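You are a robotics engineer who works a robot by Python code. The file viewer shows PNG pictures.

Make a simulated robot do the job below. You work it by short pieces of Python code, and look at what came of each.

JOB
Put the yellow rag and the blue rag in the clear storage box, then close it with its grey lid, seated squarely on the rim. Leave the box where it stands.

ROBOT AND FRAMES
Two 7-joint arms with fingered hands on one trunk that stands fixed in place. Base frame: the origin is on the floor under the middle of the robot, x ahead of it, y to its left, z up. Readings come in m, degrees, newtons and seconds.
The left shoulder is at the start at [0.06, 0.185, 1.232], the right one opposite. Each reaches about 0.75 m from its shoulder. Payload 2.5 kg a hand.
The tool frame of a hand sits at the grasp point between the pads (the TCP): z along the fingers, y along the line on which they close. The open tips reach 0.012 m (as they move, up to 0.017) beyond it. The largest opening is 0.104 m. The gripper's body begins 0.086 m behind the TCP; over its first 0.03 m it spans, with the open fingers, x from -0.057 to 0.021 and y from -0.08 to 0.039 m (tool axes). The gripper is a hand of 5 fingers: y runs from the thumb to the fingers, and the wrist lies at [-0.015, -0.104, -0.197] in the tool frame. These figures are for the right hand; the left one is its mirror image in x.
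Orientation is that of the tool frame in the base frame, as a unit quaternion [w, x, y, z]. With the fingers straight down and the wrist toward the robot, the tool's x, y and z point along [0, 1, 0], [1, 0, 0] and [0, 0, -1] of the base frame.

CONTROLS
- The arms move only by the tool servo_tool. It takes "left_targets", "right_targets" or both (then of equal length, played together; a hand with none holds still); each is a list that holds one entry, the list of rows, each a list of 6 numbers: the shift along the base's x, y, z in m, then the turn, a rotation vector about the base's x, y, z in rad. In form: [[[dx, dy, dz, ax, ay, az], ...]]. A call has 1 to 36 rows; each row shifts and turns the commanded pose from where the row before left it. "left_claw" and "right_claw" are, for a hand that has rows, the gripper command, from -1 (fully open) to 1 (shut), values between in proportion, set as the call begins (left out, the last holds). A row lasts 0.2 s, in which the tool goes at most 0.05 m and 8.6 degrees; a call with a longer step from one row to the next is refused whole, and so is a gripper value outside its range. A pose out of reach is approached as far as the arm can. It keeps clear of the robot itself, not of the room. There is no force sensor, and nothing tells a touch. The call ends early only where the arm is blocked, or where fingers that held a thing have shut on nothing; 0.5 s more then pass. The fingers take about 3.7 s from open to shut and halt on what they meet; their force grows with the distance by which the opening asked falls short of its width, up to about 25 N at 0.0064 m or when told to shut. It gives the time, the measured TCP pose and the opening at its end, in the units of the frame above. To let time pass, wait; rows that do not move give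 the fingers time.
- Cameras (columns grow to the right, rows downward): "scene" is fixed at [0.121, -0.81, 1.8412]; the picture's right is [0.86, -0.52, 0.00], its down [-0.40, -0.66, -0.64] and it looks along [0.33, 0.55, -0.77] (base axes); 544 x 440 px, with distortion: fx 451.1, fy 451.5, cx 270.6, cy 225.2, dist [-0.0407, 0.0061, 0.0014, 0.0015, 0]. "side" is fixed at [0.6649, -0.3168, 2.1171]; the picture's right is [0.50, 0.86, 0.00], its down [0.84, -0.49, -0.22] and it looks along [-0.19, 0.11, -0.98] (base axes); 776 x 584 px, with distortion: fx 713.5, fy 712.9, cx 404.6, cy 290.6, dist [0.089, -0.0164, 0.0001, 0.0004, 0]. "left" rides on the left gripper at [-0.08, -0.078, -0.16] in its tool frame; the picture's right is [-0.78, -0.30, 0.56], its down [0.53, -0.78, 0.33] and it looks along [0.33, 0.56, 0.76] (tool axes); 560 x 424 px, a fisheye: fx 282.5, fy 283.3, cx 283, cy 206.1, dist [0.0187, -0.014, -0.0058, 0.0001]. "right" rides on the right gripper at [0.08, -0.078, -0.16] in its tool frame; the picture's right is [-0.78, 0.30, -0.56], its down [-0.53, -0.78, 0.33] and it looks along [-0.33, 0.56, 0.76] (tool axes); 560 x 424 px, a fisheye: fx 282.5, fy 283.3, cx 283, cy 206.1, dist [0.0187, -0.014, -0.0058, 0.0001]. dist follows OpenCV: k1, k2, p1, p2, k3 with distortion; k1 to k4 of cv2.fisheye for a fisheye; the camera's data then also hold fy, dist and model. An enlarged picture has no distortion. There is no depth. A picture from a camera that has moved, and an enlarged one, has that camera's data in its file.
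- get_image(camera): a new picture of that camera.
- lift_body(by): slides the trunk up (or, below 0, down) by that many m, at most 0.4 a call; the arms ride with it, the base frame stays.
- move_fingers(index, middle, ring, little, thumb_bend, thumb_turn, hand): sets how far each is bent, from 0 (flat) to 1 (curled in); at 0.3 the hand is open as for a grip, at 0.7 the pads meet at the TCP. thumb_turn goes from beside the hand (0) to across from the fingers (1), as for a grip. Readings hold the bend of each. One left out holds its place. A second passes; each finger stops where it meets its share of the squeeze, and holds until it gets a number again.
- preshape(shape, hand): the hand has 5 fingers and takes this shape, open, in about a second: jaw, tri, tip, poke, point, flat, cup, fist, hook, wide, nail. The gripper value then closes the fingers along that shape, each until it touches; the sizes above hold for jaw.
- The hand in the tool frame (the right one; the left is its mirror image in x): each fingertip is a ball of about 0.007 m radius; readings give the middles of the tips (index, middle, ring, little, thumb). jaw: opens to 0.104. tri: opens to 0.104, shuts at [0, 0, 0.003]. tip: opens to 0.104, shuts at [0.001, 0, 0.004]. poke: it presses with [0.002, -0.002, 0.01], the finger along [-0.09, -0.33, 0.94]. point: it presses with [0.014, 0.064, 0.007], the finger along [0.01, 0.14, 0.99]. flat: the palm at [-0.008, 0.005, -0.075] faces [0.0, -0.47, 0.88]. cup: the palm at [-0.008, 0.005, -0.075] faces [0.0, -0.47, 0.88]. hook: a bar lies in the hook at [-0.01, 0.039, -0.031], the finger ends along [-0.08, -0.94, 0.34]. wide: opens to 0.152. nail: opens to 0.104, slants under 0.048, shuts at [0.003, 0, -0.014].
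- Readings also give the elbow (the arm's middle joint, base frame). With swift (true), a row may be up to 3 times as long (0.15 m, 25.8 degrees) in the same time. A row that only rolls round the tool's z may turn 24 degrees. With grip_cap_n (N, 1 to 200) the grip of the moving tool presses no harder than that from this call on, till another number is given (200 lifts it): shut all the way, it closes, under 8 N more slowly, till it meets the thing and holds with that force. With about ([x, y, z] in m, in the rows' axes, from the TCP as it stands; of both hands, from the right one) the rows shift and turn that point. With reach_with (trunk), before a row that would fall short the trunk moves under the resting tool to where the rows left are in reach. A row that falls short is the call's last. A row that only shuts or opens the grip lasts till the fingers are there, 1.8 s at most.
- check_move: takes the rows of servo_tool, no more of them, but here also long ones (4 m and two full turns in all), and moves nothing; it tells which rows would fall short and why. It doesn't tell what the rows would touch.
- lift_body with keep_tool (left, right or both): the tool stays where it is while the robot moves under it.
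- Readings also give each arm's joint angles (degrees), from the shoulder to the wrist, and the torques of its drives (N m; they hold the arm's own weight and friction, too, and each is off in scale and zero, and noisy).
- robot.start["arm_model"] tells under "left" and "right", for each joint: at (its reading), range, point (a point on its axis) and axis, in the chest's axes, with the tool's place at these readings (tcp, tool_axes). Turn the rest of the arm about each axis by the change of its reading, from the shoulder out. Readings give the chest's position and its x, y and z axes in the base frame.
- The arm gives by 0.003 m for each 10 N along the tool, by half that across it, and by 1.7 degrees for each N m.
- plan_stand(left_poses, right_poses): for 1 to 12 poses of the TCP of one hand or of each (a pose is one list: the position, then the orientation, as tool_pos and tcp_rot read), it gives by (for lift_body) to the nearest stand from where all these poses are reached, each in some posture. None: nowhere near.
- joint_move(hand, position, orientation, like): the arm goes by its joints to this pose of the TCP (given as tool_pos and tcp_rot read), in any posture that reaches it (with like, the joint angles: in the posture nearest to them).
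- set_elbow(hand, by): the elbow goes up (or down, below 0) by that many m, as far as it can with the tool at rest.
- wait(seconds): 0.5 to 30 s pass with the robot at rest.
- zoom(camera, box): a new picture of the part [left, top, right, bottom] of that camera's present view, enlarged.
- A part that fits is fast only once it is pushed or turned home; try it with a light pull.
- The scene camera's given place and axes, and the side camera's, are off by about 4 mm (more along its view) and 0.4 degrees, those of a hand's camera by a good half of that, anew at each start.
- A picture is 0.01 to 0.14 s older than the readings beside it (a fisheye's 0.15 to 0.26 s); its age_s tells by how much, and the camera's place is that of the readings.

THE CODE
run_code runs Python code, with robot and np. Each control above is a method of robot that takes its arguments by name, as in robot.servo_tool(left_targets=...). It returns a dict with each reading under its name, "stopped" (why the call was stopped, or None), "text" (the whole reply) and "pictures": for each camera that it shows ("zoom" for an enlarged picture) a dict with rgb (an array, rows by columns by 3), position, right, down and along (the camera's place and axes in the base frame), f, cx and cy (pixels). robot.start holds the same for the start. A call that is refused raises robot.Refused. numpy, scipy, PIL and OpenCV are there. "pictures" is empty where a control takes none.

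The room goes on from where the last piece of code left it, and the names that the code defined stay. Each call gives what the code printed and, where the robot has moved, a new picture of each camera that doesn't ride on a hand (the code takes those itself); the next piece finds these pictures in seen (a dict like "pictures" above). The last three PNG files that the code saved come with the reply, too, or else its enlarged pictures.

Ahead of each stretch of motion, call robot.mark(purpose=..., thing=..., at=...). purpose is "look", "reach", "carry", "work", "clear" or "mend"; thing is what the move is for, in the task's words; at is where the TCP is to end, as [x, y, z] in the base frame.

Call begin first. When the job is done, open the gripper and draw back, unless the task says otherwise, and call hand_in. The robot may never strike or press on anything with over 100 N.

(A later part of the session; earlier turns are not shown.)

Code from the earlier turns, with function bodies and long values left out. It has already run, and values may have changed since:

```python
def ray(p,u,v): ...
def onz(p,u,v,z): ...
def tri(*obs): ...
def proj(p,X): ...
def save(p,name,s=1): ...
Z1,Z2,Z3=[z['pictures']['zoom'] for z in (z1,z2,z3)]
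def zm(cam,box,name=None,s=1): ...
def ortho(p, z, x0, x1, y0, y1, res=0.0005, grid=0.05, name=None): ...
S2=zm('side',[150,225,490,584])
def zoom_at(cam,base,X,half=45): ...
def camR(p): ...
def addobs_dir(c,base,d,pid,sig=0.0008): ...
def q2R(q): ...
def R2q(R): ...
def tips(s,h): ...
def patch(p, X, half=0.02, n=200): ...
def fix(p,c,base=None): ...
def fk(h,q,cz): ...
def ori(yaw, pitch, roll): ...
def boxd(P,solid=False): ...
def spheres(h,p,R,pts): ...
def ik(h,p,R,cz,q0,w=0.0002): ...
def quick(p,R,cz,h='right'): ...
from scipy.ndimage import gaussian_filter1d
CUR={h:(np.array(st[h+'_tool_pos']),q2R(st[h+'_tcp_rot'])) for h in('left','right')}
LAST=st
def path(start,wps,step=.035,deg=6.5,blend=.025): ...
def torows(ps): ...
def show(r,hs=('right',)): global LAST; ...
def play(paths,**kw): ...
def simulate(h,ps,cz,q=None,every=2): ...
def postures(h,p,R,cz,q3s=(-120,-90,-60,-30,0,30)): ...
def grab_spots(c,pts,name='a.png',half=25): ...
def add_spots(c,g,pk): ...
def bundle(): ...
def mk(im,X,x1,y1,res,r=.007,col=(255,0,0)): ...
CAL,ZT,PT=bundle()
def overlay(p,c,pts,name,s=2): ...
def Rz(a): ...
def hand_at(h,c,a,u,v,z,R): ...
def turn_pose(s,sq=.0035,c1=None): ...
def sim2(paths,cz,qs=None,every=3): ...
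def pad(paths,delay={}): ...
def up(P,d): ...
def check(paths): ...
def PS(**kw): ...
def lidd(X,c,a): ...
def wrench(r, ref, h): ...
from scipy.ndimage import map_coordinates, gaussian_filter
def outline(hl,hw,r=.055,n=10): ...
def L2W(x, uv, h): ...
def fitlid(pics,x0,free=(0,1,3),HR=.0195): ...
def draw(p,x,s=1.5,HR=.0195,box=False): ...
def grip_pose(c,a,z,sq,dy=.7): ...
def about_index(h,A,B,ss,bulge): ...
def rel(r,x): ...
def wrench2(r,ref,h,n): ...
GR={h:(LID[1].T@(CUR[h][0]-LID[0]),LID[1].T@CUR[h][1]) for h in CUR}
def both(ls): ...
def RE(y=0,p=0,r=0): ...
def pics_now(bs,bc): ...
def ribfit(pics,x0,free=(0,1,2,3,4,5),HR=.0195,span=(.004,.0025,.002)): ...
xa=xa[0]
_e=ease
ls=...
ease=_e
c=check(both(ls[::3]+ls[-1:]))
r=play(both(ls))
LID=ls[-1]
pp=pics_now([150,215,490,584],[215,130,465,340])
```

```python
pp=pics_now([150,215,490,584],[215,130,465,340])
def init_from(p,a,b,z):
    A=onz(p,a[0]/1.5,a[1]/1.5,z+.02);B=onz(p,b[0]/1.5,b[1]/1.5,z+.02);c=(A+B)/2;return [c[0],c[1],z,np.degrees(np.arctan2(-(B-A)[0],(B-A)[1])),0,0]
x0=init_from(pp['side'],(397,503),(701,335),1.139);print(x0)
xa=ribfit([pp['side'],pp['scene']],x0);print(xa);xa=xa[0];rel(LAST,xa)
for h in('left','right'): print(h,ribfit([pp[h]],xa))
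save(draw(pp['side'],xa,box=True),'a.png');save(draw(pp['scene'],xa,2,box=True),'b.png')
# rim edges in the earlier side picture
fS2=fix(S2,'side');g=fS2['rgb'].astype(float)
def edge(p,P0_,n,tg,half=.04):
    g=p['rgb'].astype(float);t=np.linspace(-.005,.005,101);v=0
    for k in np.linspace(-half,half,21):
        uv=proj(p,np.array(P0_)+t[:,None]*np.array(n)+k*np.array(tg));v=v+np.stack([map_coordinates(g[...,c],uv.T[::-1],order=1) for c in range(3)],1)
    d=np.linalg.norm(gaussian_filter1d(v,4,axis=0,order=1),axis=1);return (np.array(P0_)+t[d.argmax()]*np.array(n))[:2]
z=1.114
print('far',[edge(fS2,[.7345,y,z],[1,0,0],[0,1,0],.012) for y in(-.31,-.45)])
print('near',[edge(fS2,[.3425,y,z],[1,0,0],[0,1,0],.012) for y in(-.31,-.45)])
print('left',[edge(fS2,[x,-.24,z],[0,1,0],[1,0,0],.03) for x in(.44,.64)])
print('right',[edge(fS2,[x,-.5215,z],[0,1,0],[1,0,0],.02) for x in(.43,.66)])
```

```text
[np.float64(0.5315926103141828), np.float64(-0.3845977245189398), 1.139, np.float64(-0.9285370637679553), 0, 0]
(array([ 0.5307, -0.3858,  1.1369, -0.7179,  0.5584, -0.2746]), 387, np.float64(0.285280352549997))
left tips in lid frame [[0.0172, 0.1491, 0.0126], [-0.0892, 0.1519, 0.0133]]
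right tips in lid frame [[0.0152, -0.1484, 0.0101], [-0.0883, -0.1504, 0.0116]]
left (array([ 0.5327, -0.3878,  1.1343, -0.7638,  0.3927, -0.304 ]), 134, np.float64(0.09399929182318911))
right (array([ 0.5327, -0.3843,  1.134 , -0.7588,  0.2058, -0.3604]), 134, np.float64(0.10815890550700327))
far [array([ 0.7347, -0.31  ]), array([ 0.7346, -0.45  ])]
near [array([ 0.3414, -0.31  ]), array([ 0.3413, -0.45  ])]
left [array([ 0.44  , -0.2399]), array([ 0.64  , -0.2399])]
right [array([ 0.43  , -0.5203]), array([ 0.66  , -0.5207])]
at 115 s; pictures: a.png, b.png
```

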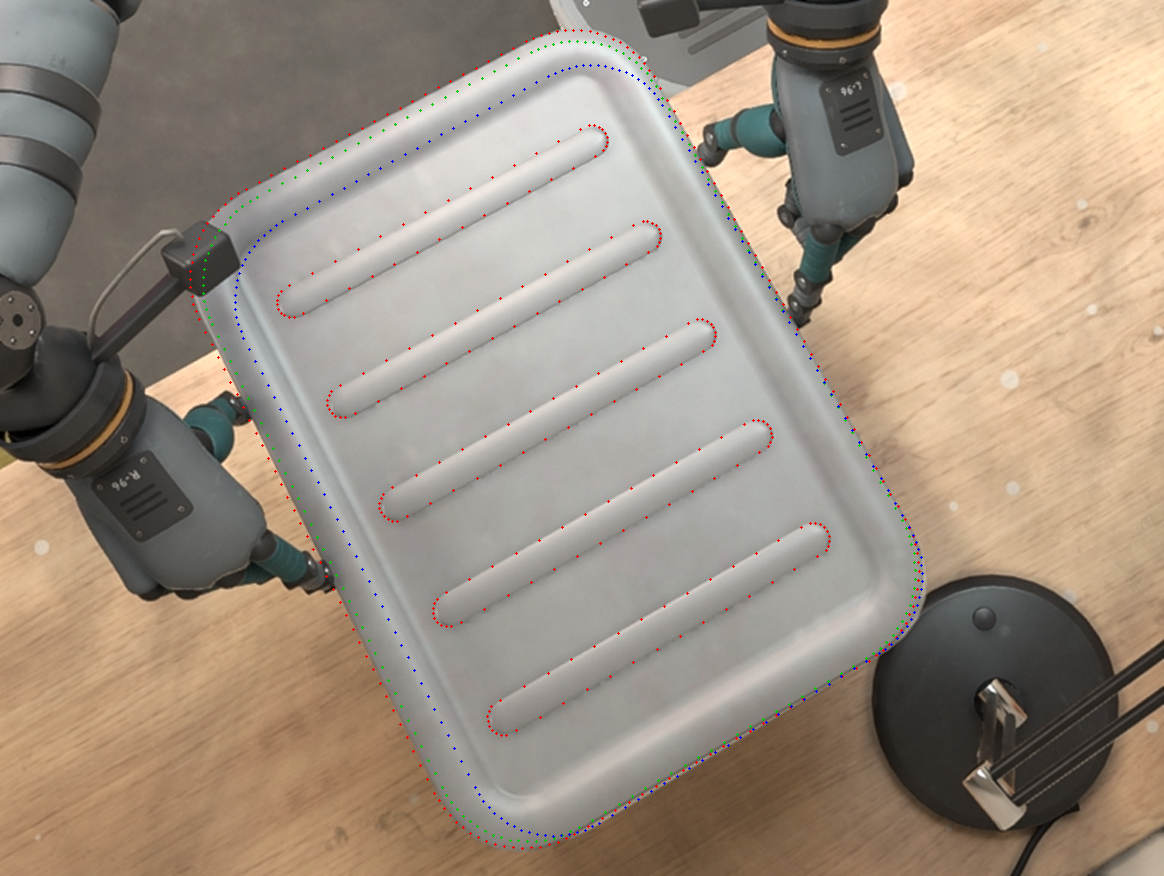

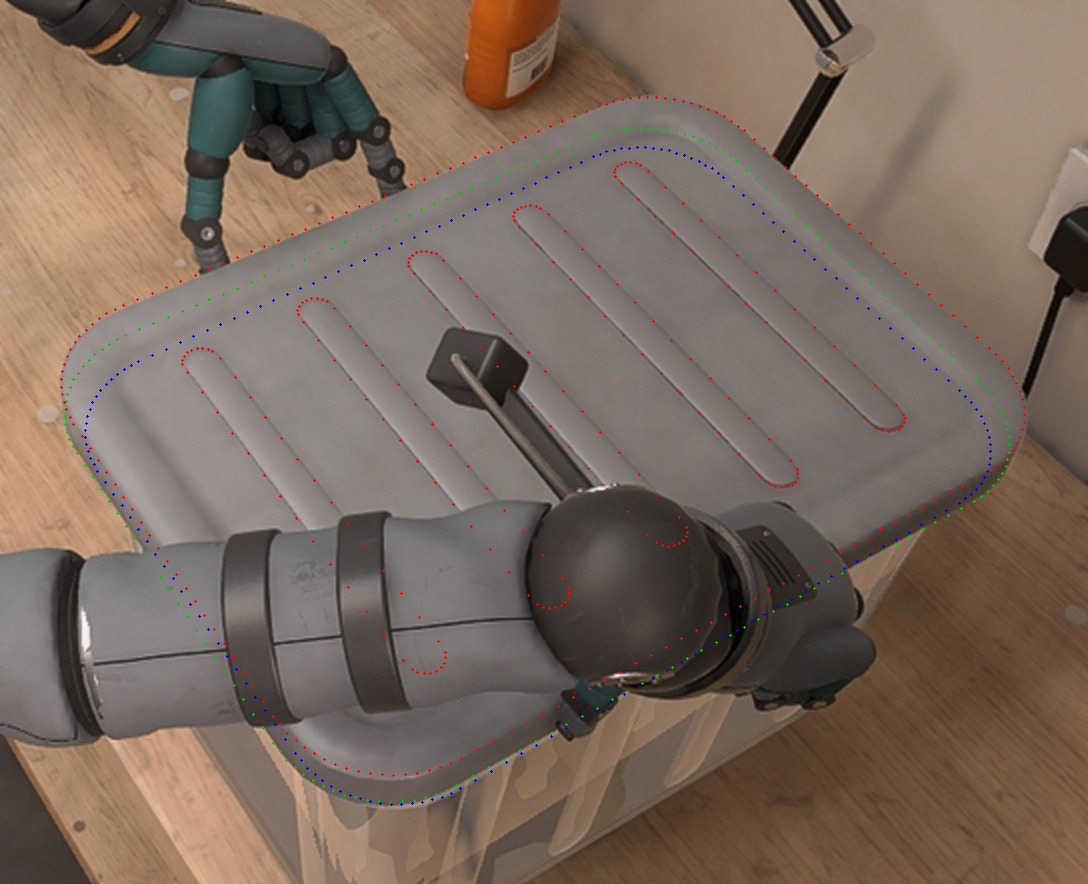

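```python
BC=np.array([.538,-.3802])
tgt=(LID[0]+[.007,.005,-.011],RE(.73,-.4,.3)@LID[1])
ls=path(LID,[tgt],step=.004)
robot.mark(purpose='carry',thing='grey lid',at=(tgt[0]+GR['right'][0]-[0,0,.026]).tolist())
r=play(both(ls));LID=ls[-1];HOV=r
pp=pics_now([150,215,490,584],[215,130,465,340])
xa=ribfit([pp['side'],pp['scene']],[*BC,1.125,0,0,0]);print(xa);xa=xa[0];rel(LAST,xa)
for h in('left','right'): print(h,ribfit([pp[h]],xa))
save(draw(pp['side'],xa,box=True),'a.png');save(draw(pp['scene'],xa,2,box=True),'b.png')
```

```text
t 117.3 stopped None chest [0.0051, -0.0042, 1.2884]
left [ 0.5053 -0.2279  1.1426] err [0.0027 0.0053 0.0009] [0.7 0.2 0.9] gap 0.0881 bend [0.34, 0.93, 0.95, 0.96, 0.38, 1.0]
  q [93.5, -9.0, -89.1, 70.0, 56.2, -63.6, 97.7] tau [11.1, -4.37, 7.76, 1.42, -0.38, 3.45, 0.26] elbow [0.3209, 0.122, 1.3079]
  tips [[0.0001, 0.0516, 0.0043], [0.0089, -0.0049, -0.0469], [0.0247, -0.0064, -0.0551], [0.0355, -0.0081, -0.061], [0.0019, -0.0538, 0.0007]]
right [ 0.5055 -0.5298  1.1395] err [-0.0014 -0.0114 -0.0013] [-0.5  0.3 -1.3] gap 0.0864 bend [0.36, 0.93, 0.95, 0.96, 0.38, 0.99]
  q [85.6, 64.8, -61.4, 35.2, 95.6, -74.0, -30.4] tau [8.45, -5.37, 3.71, 4.97, 3.12, -1.14, 0.24] elbow [0.1916, -0.4219, 1.2892]
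  tips [[0.0012, 0.0502, 0.0044], [-0.0091, -0.0044, -0.0473], [-0.0251, -0.0077, -0.056], [-0.0357, -0.0081, -0.0623], [-0.001, -0.0549, 0.0016]]
(array([ 0.5399, -0.3804,  1.1275, -0.3464, -0.051 , -0.1079]), 388, np.float64(0.32865298381118646))
left tips in lid frame [[0.0162, 0.1516, 0.0119], [-0.0893, 0.1523, 0.0136]]
right tips in lid frame [[0.0168, -0.1474, 0.0082], [-0.0883, -0.1508, 0.0093]]
left (array([ 0.5417, -0.3817,  1.1236, -0.4954, -0.0567, -0.2848]), 136, np.float64(0.09190053653700214))
right (array([ 0.5431, -0.3795,  1.1245, -0.5194, -0.3173, -0.4594]), 135, np.float64(0.10056685194653053))
at 119 s; pictures: scene, side, a.png, b.png
```

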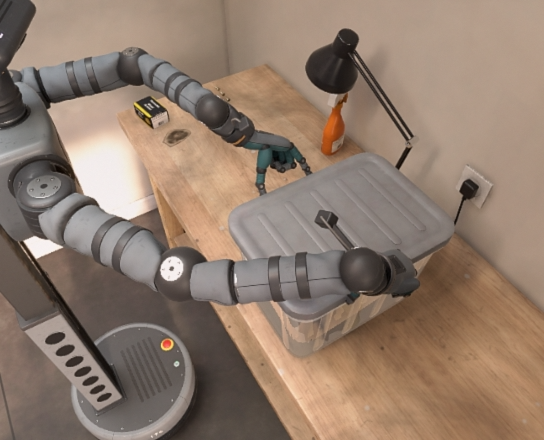

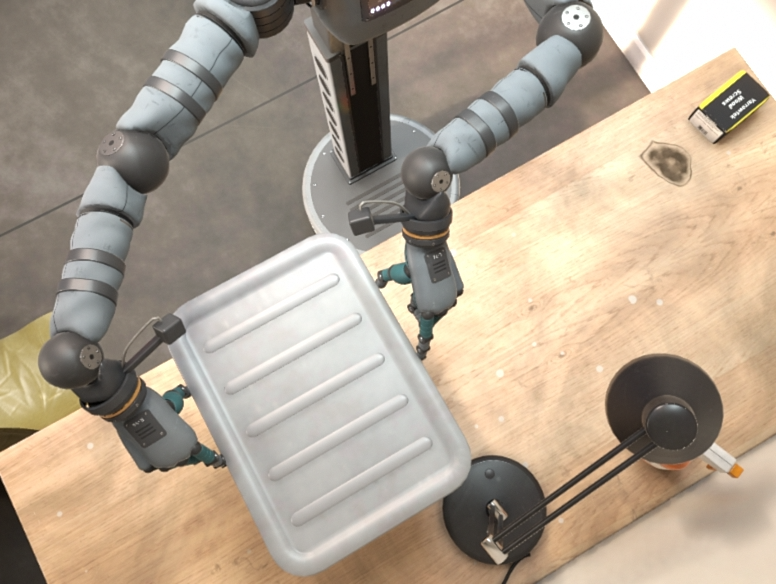

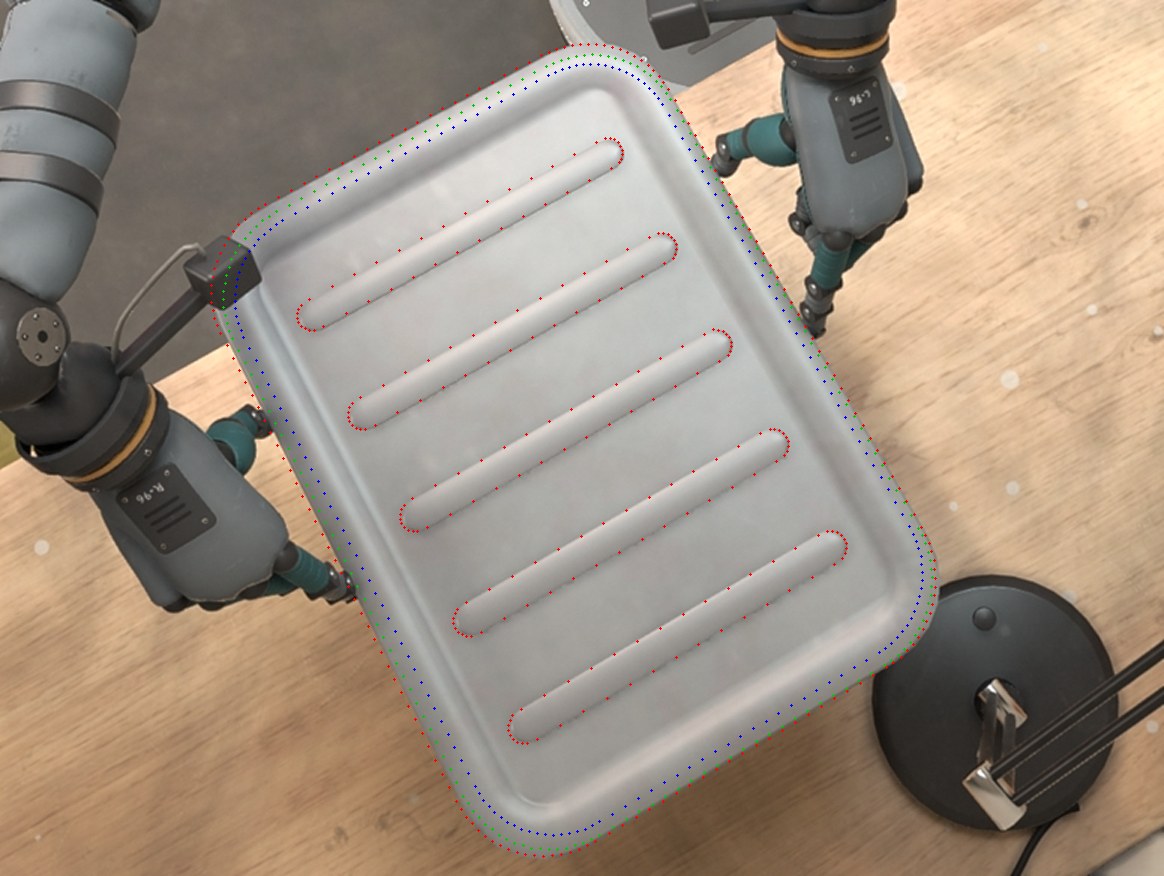

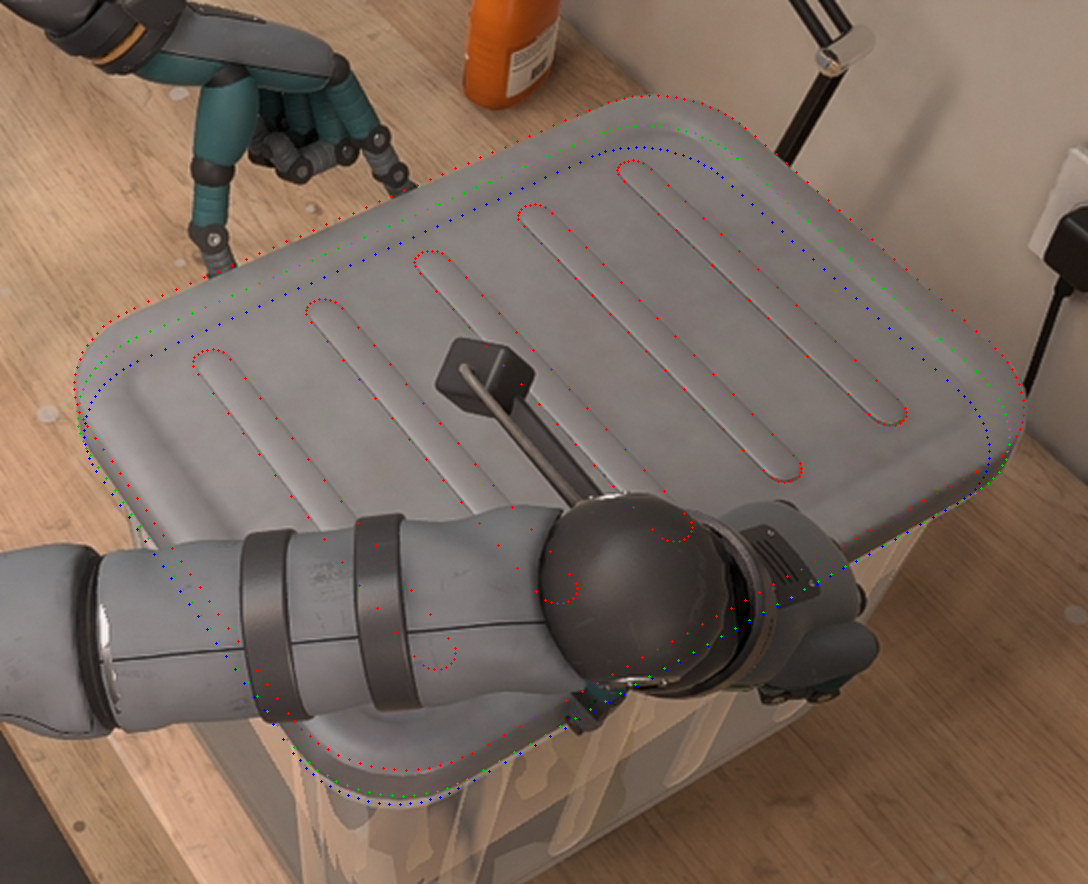

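```python
Rn=RE(.42,.05,.15)@LID[1]
ls=path(LID,[(LID[0]+[-.0019,0,-.003],Rn),(LID[0]+[-.0019,0,-.019],Rn)],step=.003,deg=.3,blend=.0005)
r=play(both(ls));LID=ls[-1]
for h in('left','right'): print(h,'dF',wrench(r,HOV,h))
pp=pics_now([150,215,490,584],[215,130,465,340])
xa=ribfit([pp['side'],pp['scene']],[*BC,1.109,0,0,0]);print(xa);xa=xa[0];rel(LAST,xa)
for h in('left','right'): print(h,ribfit([pp[h]],xa))
save(draw(pp['side'],xa,box=True),'a.png');save(draw(pp['scene'],xa,2,box=True),'b.png');save(pp['left'],'l.png',2)
```

```text
t 123.1 stopped None chest [0.0051, -0.0039, 1.2885]
left [ 0.5031 -0.229   1.128 ] err [0.0034 0.0046 0.0049] [ 0.5 -0.1  1.2] gap 0.0854 bend [0.34, 0.93, 0.95, 0.96, 0.38, 0.99]
  q [91.8, -9.0, -90.3, 70.9, 53.4, -63.3, 100.2] tau [8.3, -6.2, 5.69, 2.7, 0.52, 2.94, 0.15] elbow [0.3246, 0.1253, 1.2996]
  tips [[-0.0005, 0.0533, 0.0029], [0.0089, -0.0049, -0.0469], [0.0247, -0.0064, -0.0551], [0.0355, -0.0081, -0.061], [0.0017, -0.0561, 0.0011]]
right [ 0.5057 -0.5305  1.1217] err [-0.0004 -0.0118  0.0002] [-0.3  0.3 -0.9] gap 0.0864 bend [0.36, 0.93, 0.95, 0.96, 0.38, 1.0]
  q [82.1, 64.8, -60.4, 34.6, 97.5, -72.4, -32.5] tau [8.04, -5.03, 3.38, 4.84, 3.09, -1.62, 0.25] elbow [0.1924, -0.4214, 1.282]
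  tips [[0.0004, 0.0498, 0.004], [-0.0091, -0.0044, -0.0473], [-0.0251, -0.0077, -0.056], [-0.0357, -0.0081, -0.0623], [-0.001, -0.0549, 0.0016]]
left dF [-2.0815  0.1818 -4.9141]
right dF [-1.9939  0.7823 -0.108 ]
(array([ 0.5367, -0.38  ,  1.1077,  0.7601,  0.2166, -0.1284]), 393, np.float64(0.22211656249737718))
left tips in lid frame [[0.0217, 0.1506, 0.0191], [-0.0877, 0.1515, 0.0178]]
right tips in lid frame [[0.0168, -0.1489, 0.0104], [-0.0879, -0.1509, 0.011]]
left (array([ 0.5372, -0.3821,  1.1064,  0.7058,  0.1092, -0.1273]), 136, np.float64(0.09388760515112736))
right (array([ 0.5382, -0.3788,  1.1067,  0.6416,  0.0083, -0.0802]), 142, np.float64(0.10609692552498995))
at 125 s; pictures: scene, side, a.png, b.png, l.png
```

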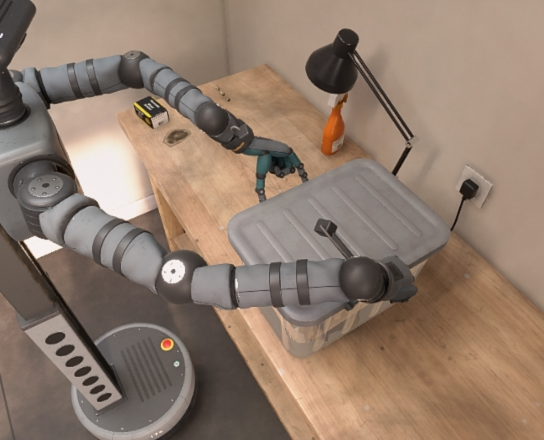

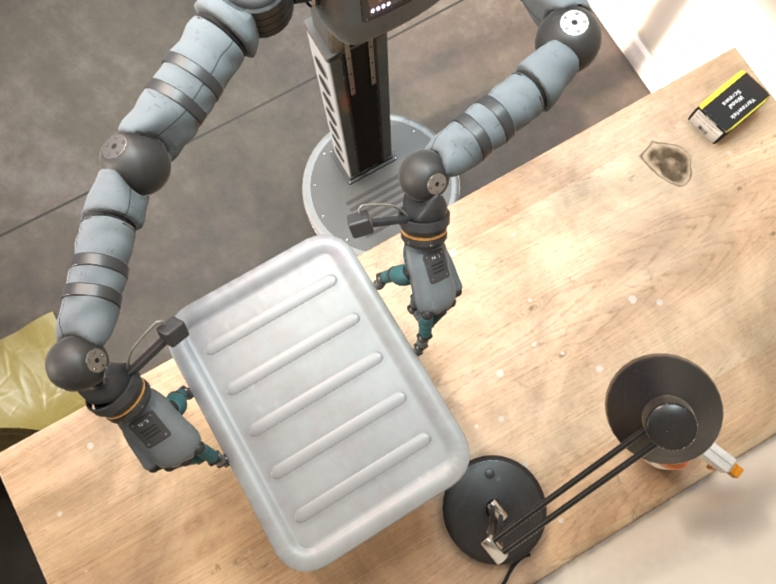

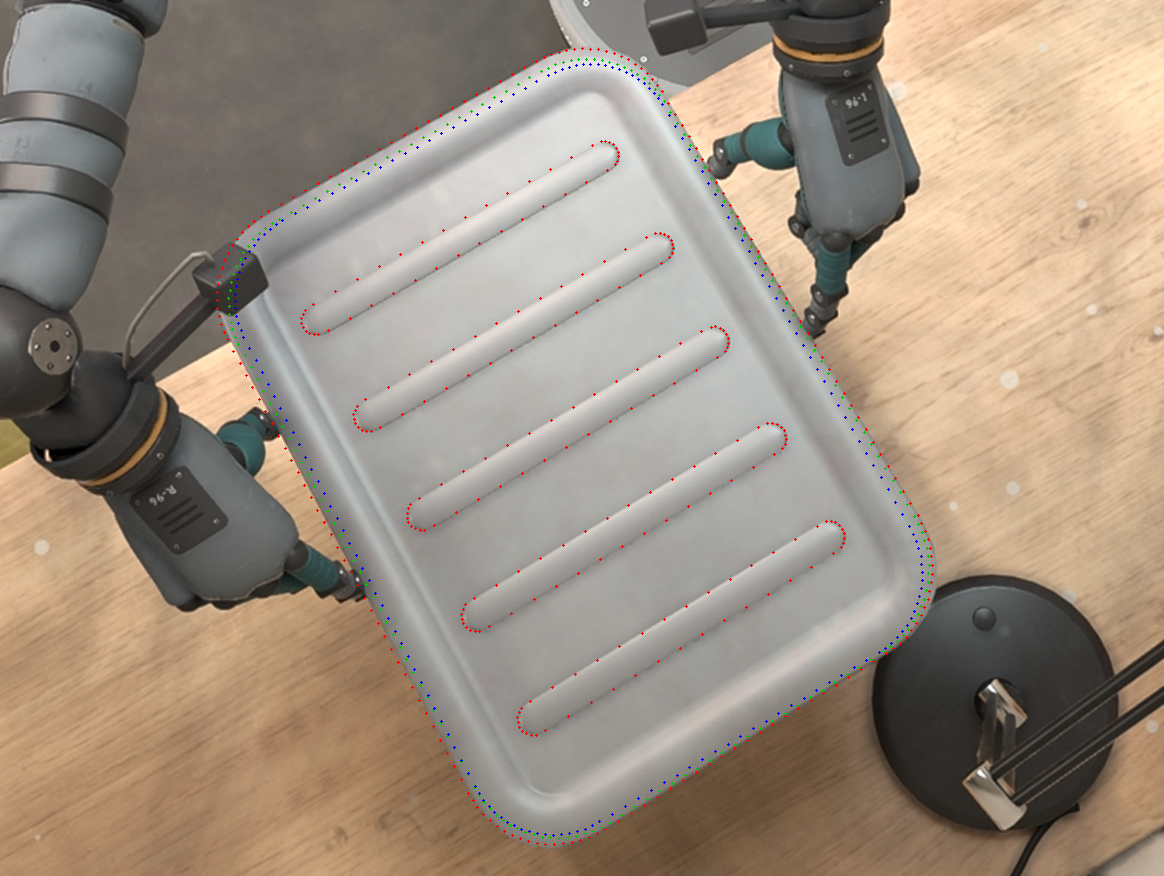

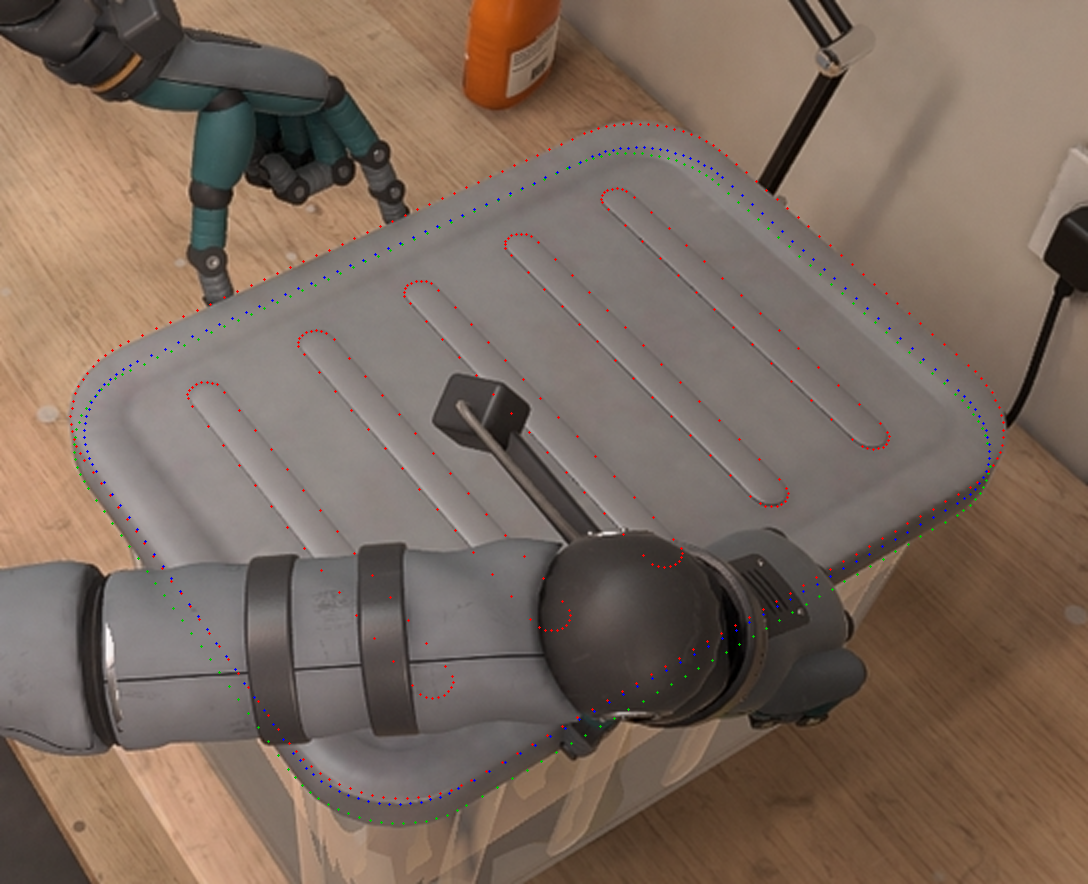

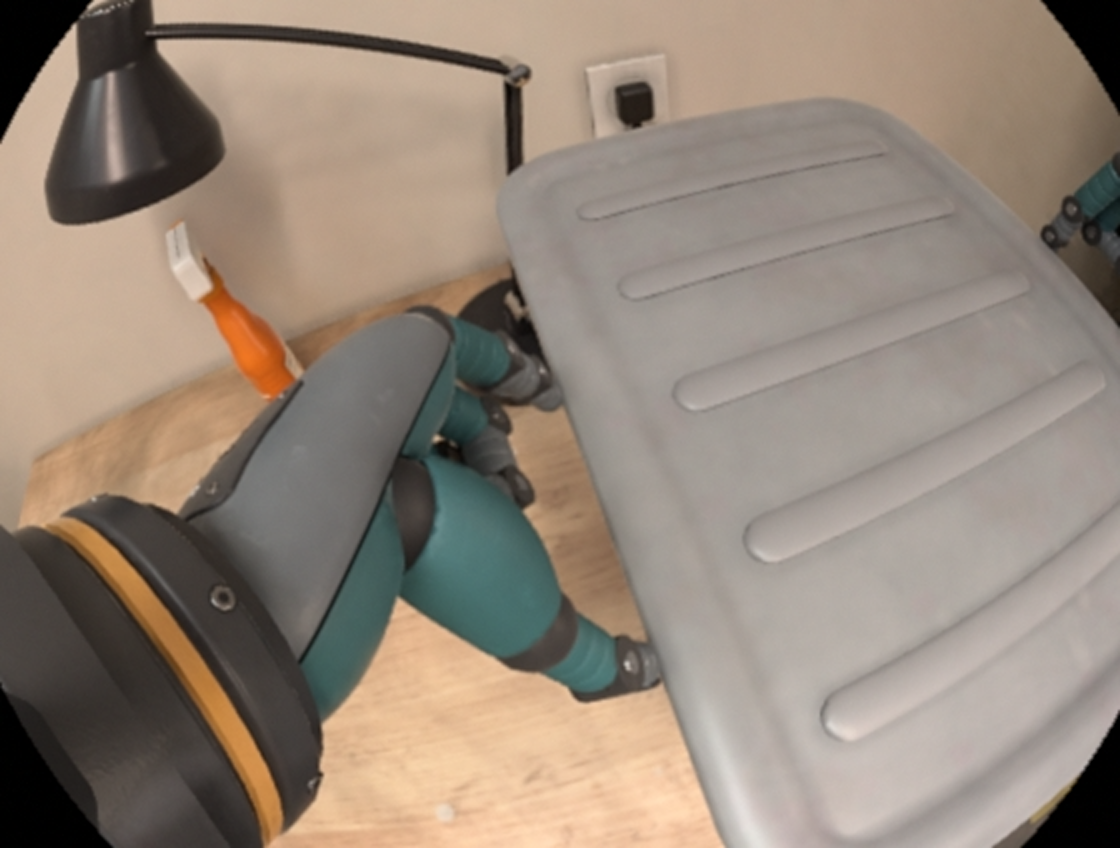

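```python
N3=zm('scene',[215,150,465,370])
a=Z3['rgb'][230:442,60:360];b=N3['rgb'][230:442,60:360]
save(np.hstack([a,b]),'a.png',2.5)
zm('scene',[225,215,345,335],'b.png',2);zm('scene',[380,190,470,300],'c.png',2);
```

```text
at 128 s; pictures: a.png, b.png, c.png
```

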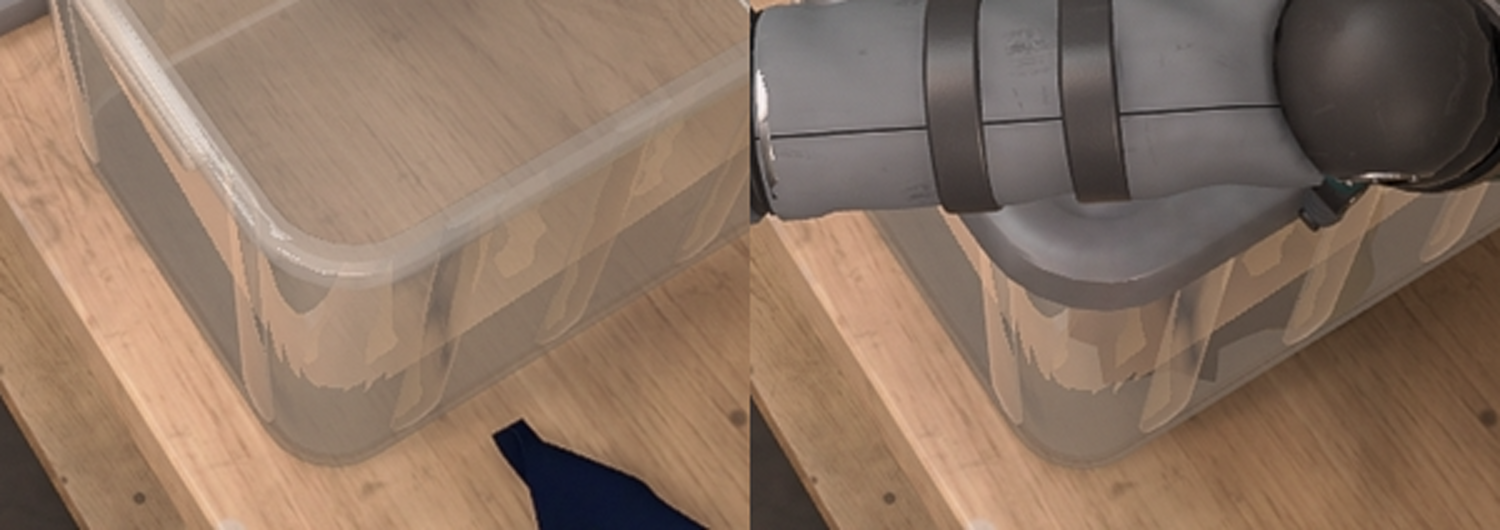

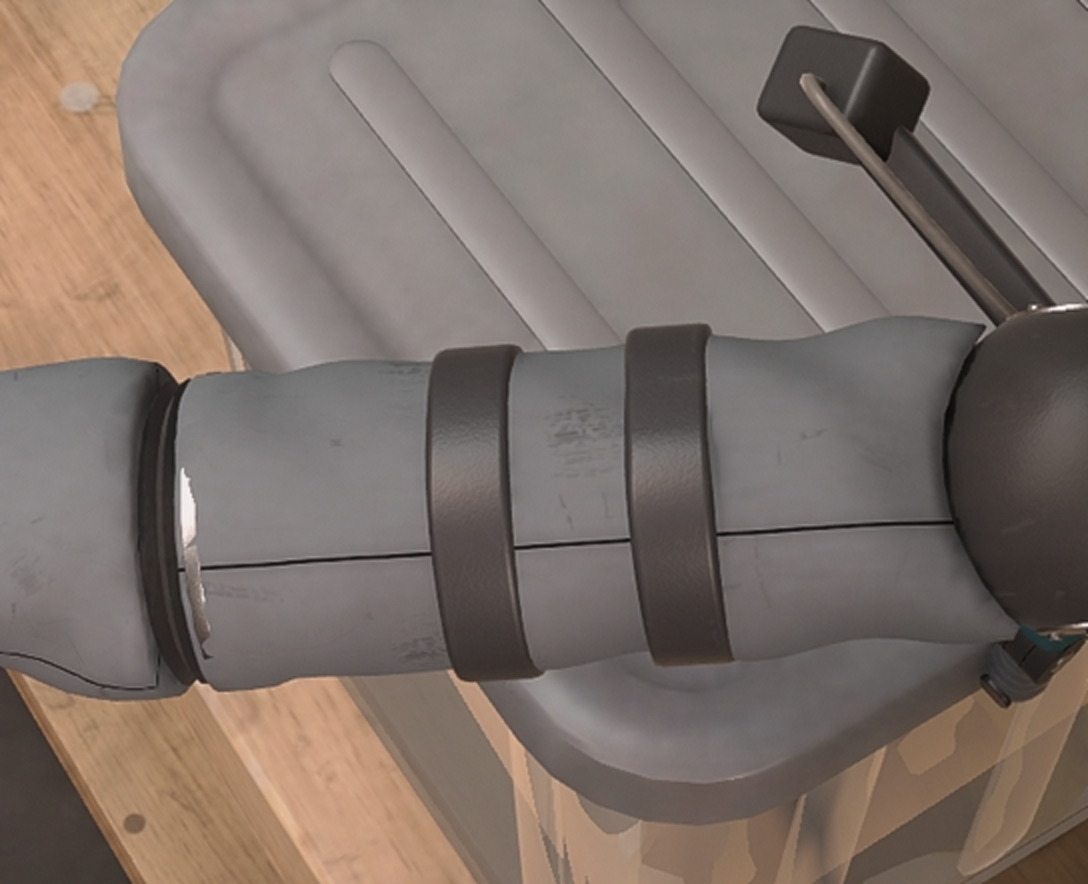

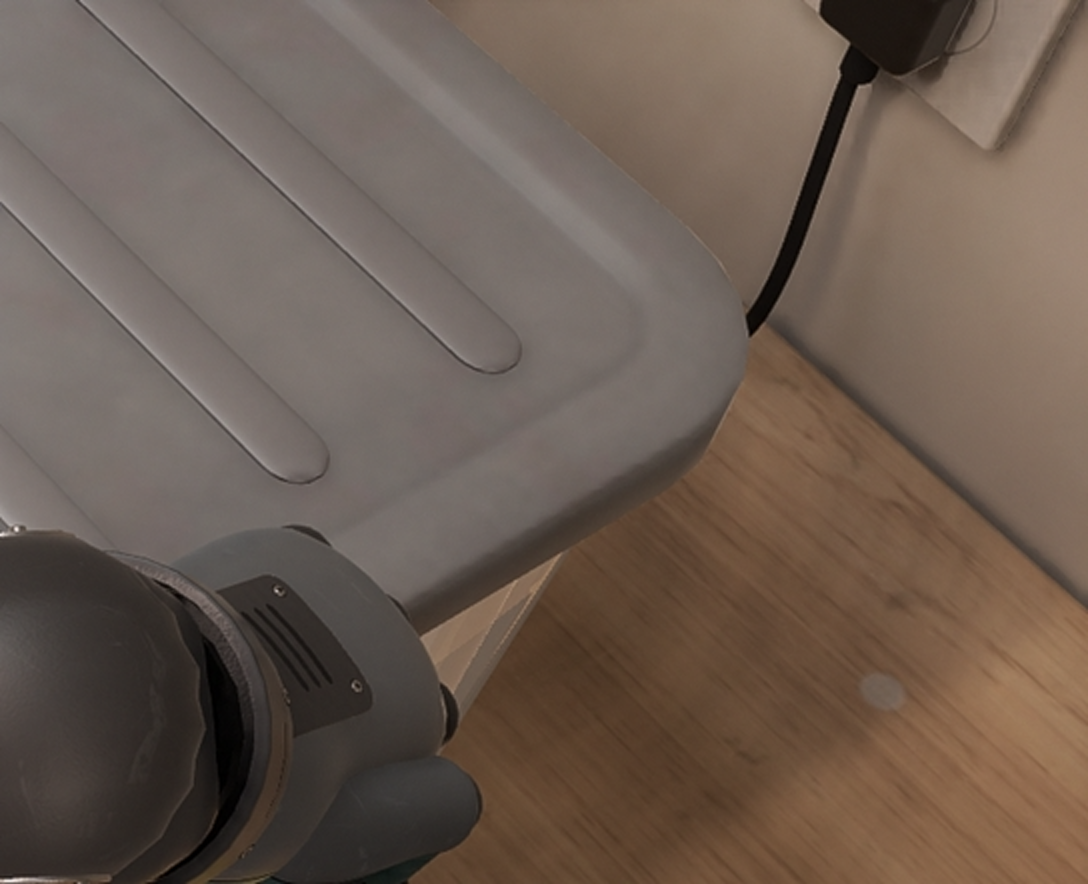

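```python
robot.mark(purpose='work',thing='grey lid',at=(CUR['right'][0]-[0,0,.008]).tolist())
Rn=RE(-.5,0,.6)@LID[1]
ls=path(LID,[(LID[0]+[.0008,0,-.0065],Rn)],step=.002,deg=.3)
r=play(both(ls));LID=ls[-1]
for h in('left','right'): print(h,'dF',wrench(r,HOV,h))
pp=pics_now([150,215,490,584],[215,130,465,340])
xa=ribfit([pp['side'],pp['scene']],[*BC,1.104,0.3,0,0]);print(xa);xa=xa[0];rel(LAST,xa)
for h in('left','right'): print(h,ribfit([pp[h]],xa))
save(draw(pp['side'],xa,box=True),'a.png');save(draw(pp['scene'],xa,2,box=True),'b.png');save(pp['left'],'l.png',2)
```

```text
t 130.0 stopped None chest [0.0023, -0.0022, 1.2882]
left [ 0.5039 -0.2282  1.1221] err [0.0022 0.0052 0.004 ] [ 0.3 -0.2  1.3] gap 0.0859 bend [0.36, 0.93, 0.95, 0.96, 0.38, 0.99]
  q [91.0, -9.4, -90.6, 69.5, 53.3, -62.3, 99.0] tau [7.37, -6.91, 5.42, 1.89, 0.44, 3.12, 0.09] elbow [0.3226, 0.1217, 1.294]
  tips [[0.0002, 0.0505, 0.0037], [0.0089, -0.0049, -0.0469], [0.0247, -0.0064, -0.0551], [0.0355, -0.0081, -0.061], [0.0015, -0.056, 0.0012]]
right [ 0.5042 -0.5288  1.1187] err [-0.0014 -0.0103  0.0052] [-0.6 -0.4 -1.2] gap 0.0861 bend [0.36, 0.93, 0.95, 0.96, 0.38, 1.0]
  q [80.9, 64.8, -59.8, 34.3, 98.2, -71.3, -32.7] tau [4.93, -7.07, 1.54, 4.09, 2.54, -2.18, 0.13] elbow [0.1882, -0.4208, 1.2779]
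  tips [[0.0009, 0.0517, 0.004], [-0.0091, -0.0044, -0.0473], [-0.0251, -0.0077, -0.056], [-0.0357, -0.0081, -0.0623], [-0.002, -0.0548, 0.0017]]
left dF [ 1.126  -2.4081 -7.46  ]
right dF [ 0.1198  1.6417 -7.2525]
(array([ 0.5365, -0.3799,  1.1076,  0.7354,  0.2334, -0.1402]), 396, np.float64(0.27629486538509584))
left tips in lid frame [[0.0199, 0.1511, 0.0123], [-0.0866, 0.1522, 0.0119]]
right tips in lid frame [[0.0176, -0.1476, 0.0082], [-0.089, -0.1496, 0.007]]
left (array([ 0.5381, -0.3809,  1.1056,  0.7566,  0.0913, -0.1659]), 134, np.float64(0.09950001945721251))
right (array([ 0.5375, -0.3777,  1.1059,  0.7095,  0.1411, -0.0895]), 134, np.float64(0.09310310963303467))
at 132 s; pictures: scene, side, a.png, b.png, l.png
```

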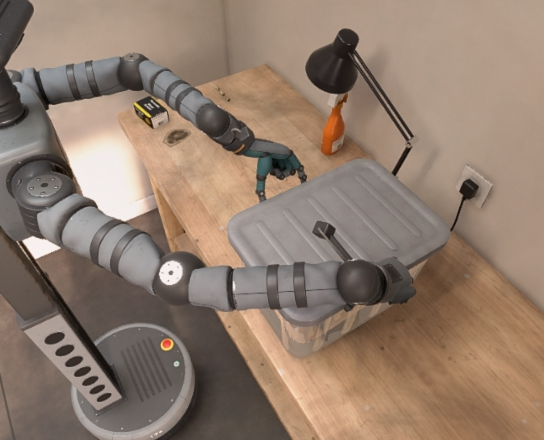

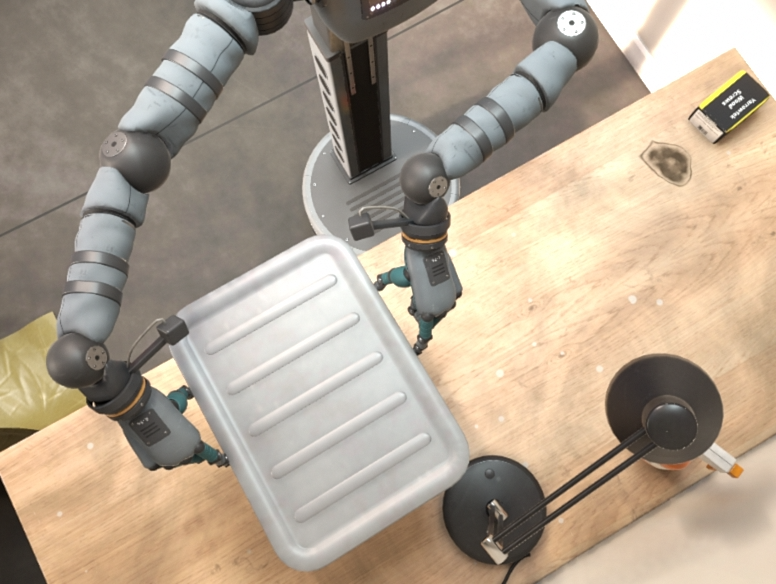

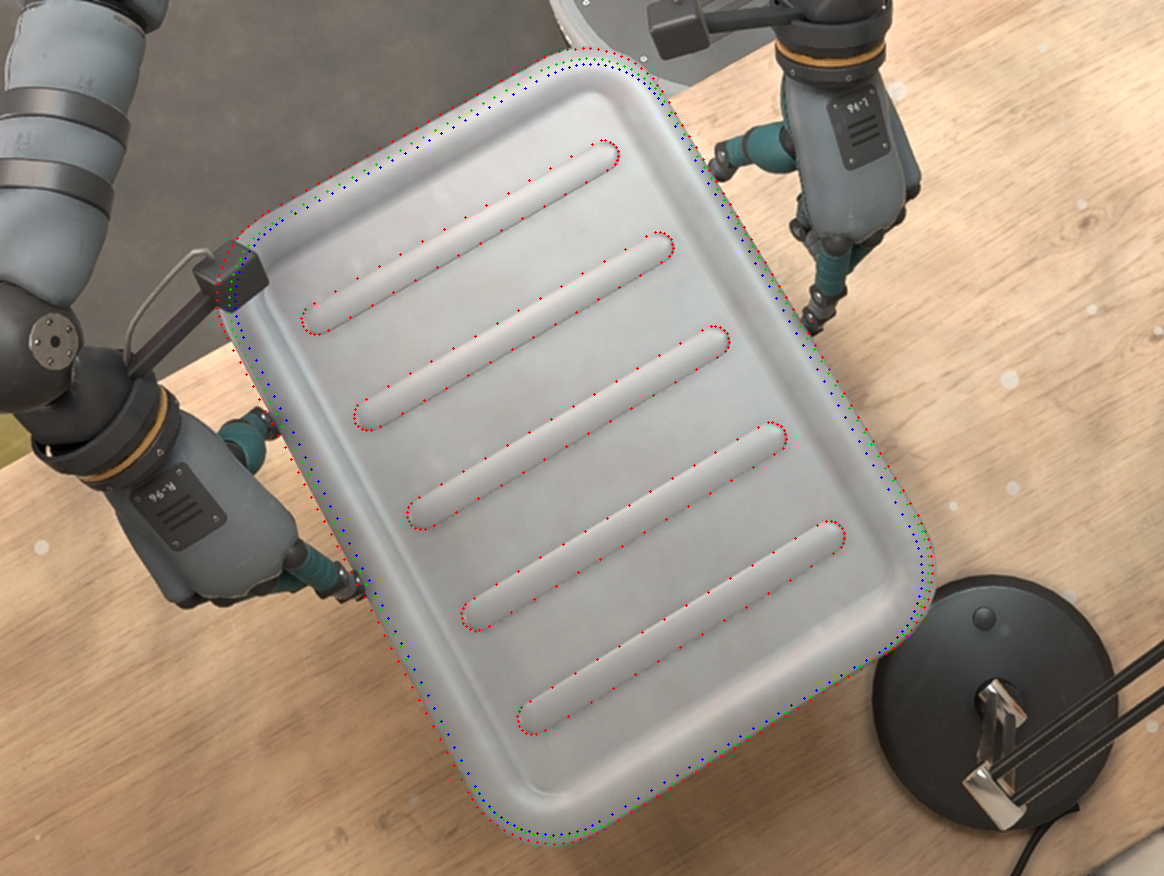

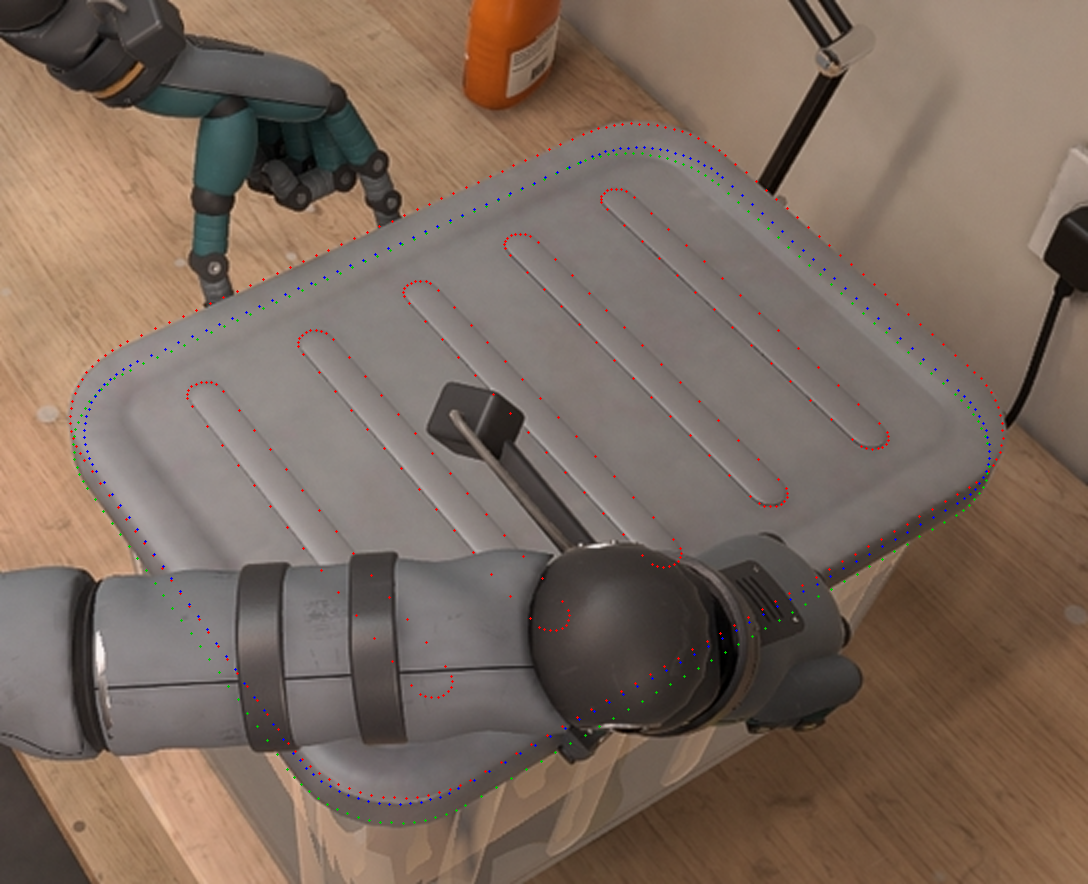

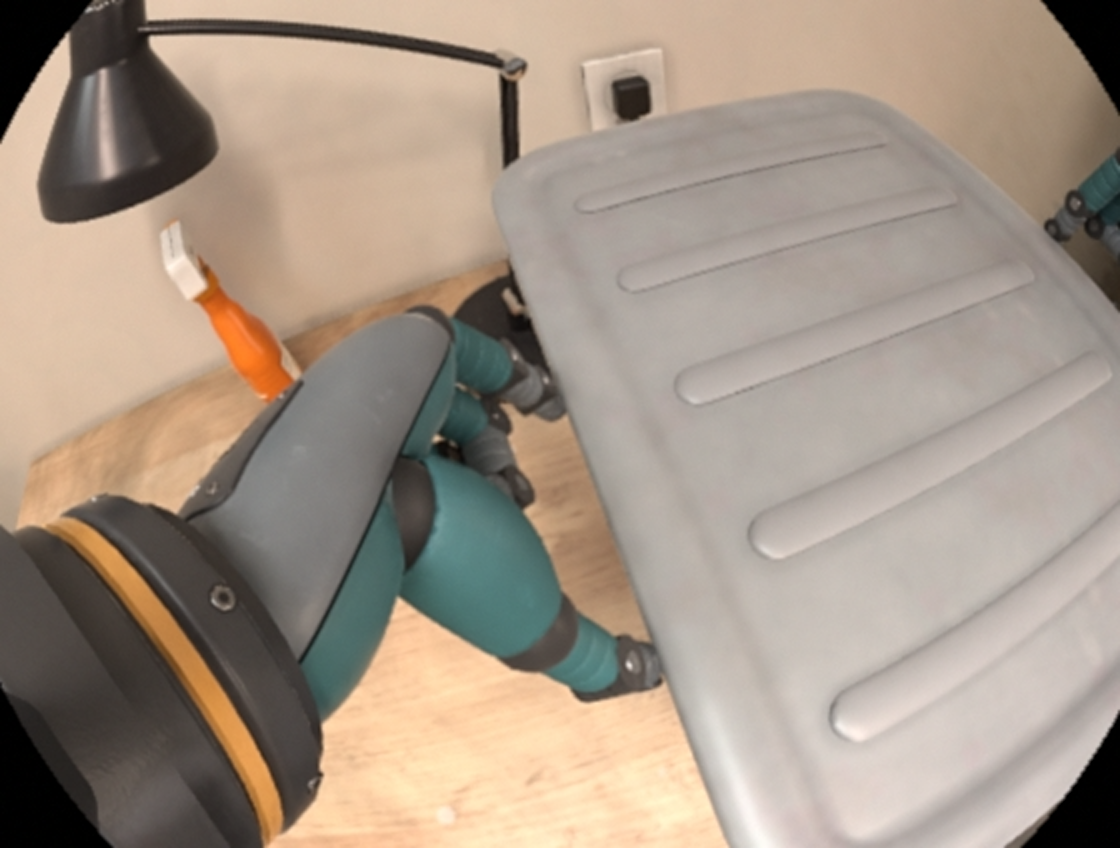

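```python
SEAT=xa.copy();ppS=pp
robot.mark(purpose='work',thing='grey lid',at=(CUR['right'][0]+[0,0,.0105]).tolist())
ls=path(LID,[(LID[0]+[0,0,.0105],LID[1])],step=.003,deg=.3)
r=play(both(ls));LID=ls[-1]
for h in('left','right'): print(h,'dF',wrench(r,HOV,h))
pp=pics_now([150,215,490,584],[215,130,465,340])
xa=ribfit([pp['side'],pp['scene']],SEAT+[0,0,.001,-.2,0,0]);print(xa);xa=xa[0];rel(LAST,xa)
for h in('left','right'): print(h,ribfit([pp[h]],xa))
N4=zm('scene',[215,150,465,370])
save(np.hstack([N3['rgb'][230:442,60:360],N4['rgb'][230:442,60:360]]),'a.png',2.5)
save(draw(pp['scene'],SEAT,2,box=True),'b.png');save(pp['left'],'l.png',2)
```

```text
t 133.6 stopped None chest [0.0069, -0.0052, 1.2887]
left [ 0.5038 -0.2277  1.1284] err [ 0.0021  0.0057 -0.0002] [0.5 0.5 1.4] gap 0.0857 bend [0.36, 0.93, 0.95, 0.96, 0.38, 0.99]
  q [91.8, -9.4, -89.6, 69.8, 54.6, -63.7, 98.3] tau [11.7, -6.15, 7.96, 2.12, -0.33, 3.7, 0.16] elbow [0.3257, 0.1222, 1.2944]
  tips [[-0.0001, 0.0502, 0.004], [0.0089, -0.0049, -0.0469], [0.0247, -0.0064, -0.0551], [0.0355, -0.0081, -0.061], [0.0013, -0.0548, 0.0007]]
right [ 0.5033 -0.53    1.1225] err [-0.0023 -0.0115 -0.0015] [-0.2  0.1 -1.2] gap 0.0862 bend [0.36, 0.93, 0.95, 0.96, 0.38, 1.0]
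  q [81.8, 65.1, -59.7, 34.9, 97.4, -72.5, -31.8] tau [8.65, -5.58, 3.6, 4.84, 3.14, -1.38, 0.27] elbow [0.1896, -0.4228, 1.2804]
  tips [[0.0005, 0.05, 0.0037], [-0.0091, -0.0044, -0.0473], [-0.0251, -0.0077, -0.056], [-0.0357, -0.0081, -0.0623], [-0.0008, -0.0558, 0.0007]]
left dF [-1.397  -0.6011  0.9692]
right dF [-0.9311  0.4998  0.0905]
(array([ 0.5363, -0.3805,  1.1121,  0.508 ,  0.8662,  0.5246]), 393, np.float64(0.23393107087985093))
left tips in lid frame [[0.0188, 0.1521, 0.0118], [-0.0862, 0.1532, 0.0123]]
right tips in lid frame [[0.0156, -0.1483, 0.0093], [-0.0903, -0.1494, 0.0087]]
left (array([ 0.5382, -0.3808,  1.1105,  0.5062,  0.7666,  0.5378]), 136, np.float64(0.0964506149699505))
right (array([ 0.5376, -0.379 ,  1.1099,  0.4747,  0.6907,  0.5827]), 135, np.float64(0.10124994808833471))
at 137 s; pictures: scene, side, a.png, b.png, l.png
```

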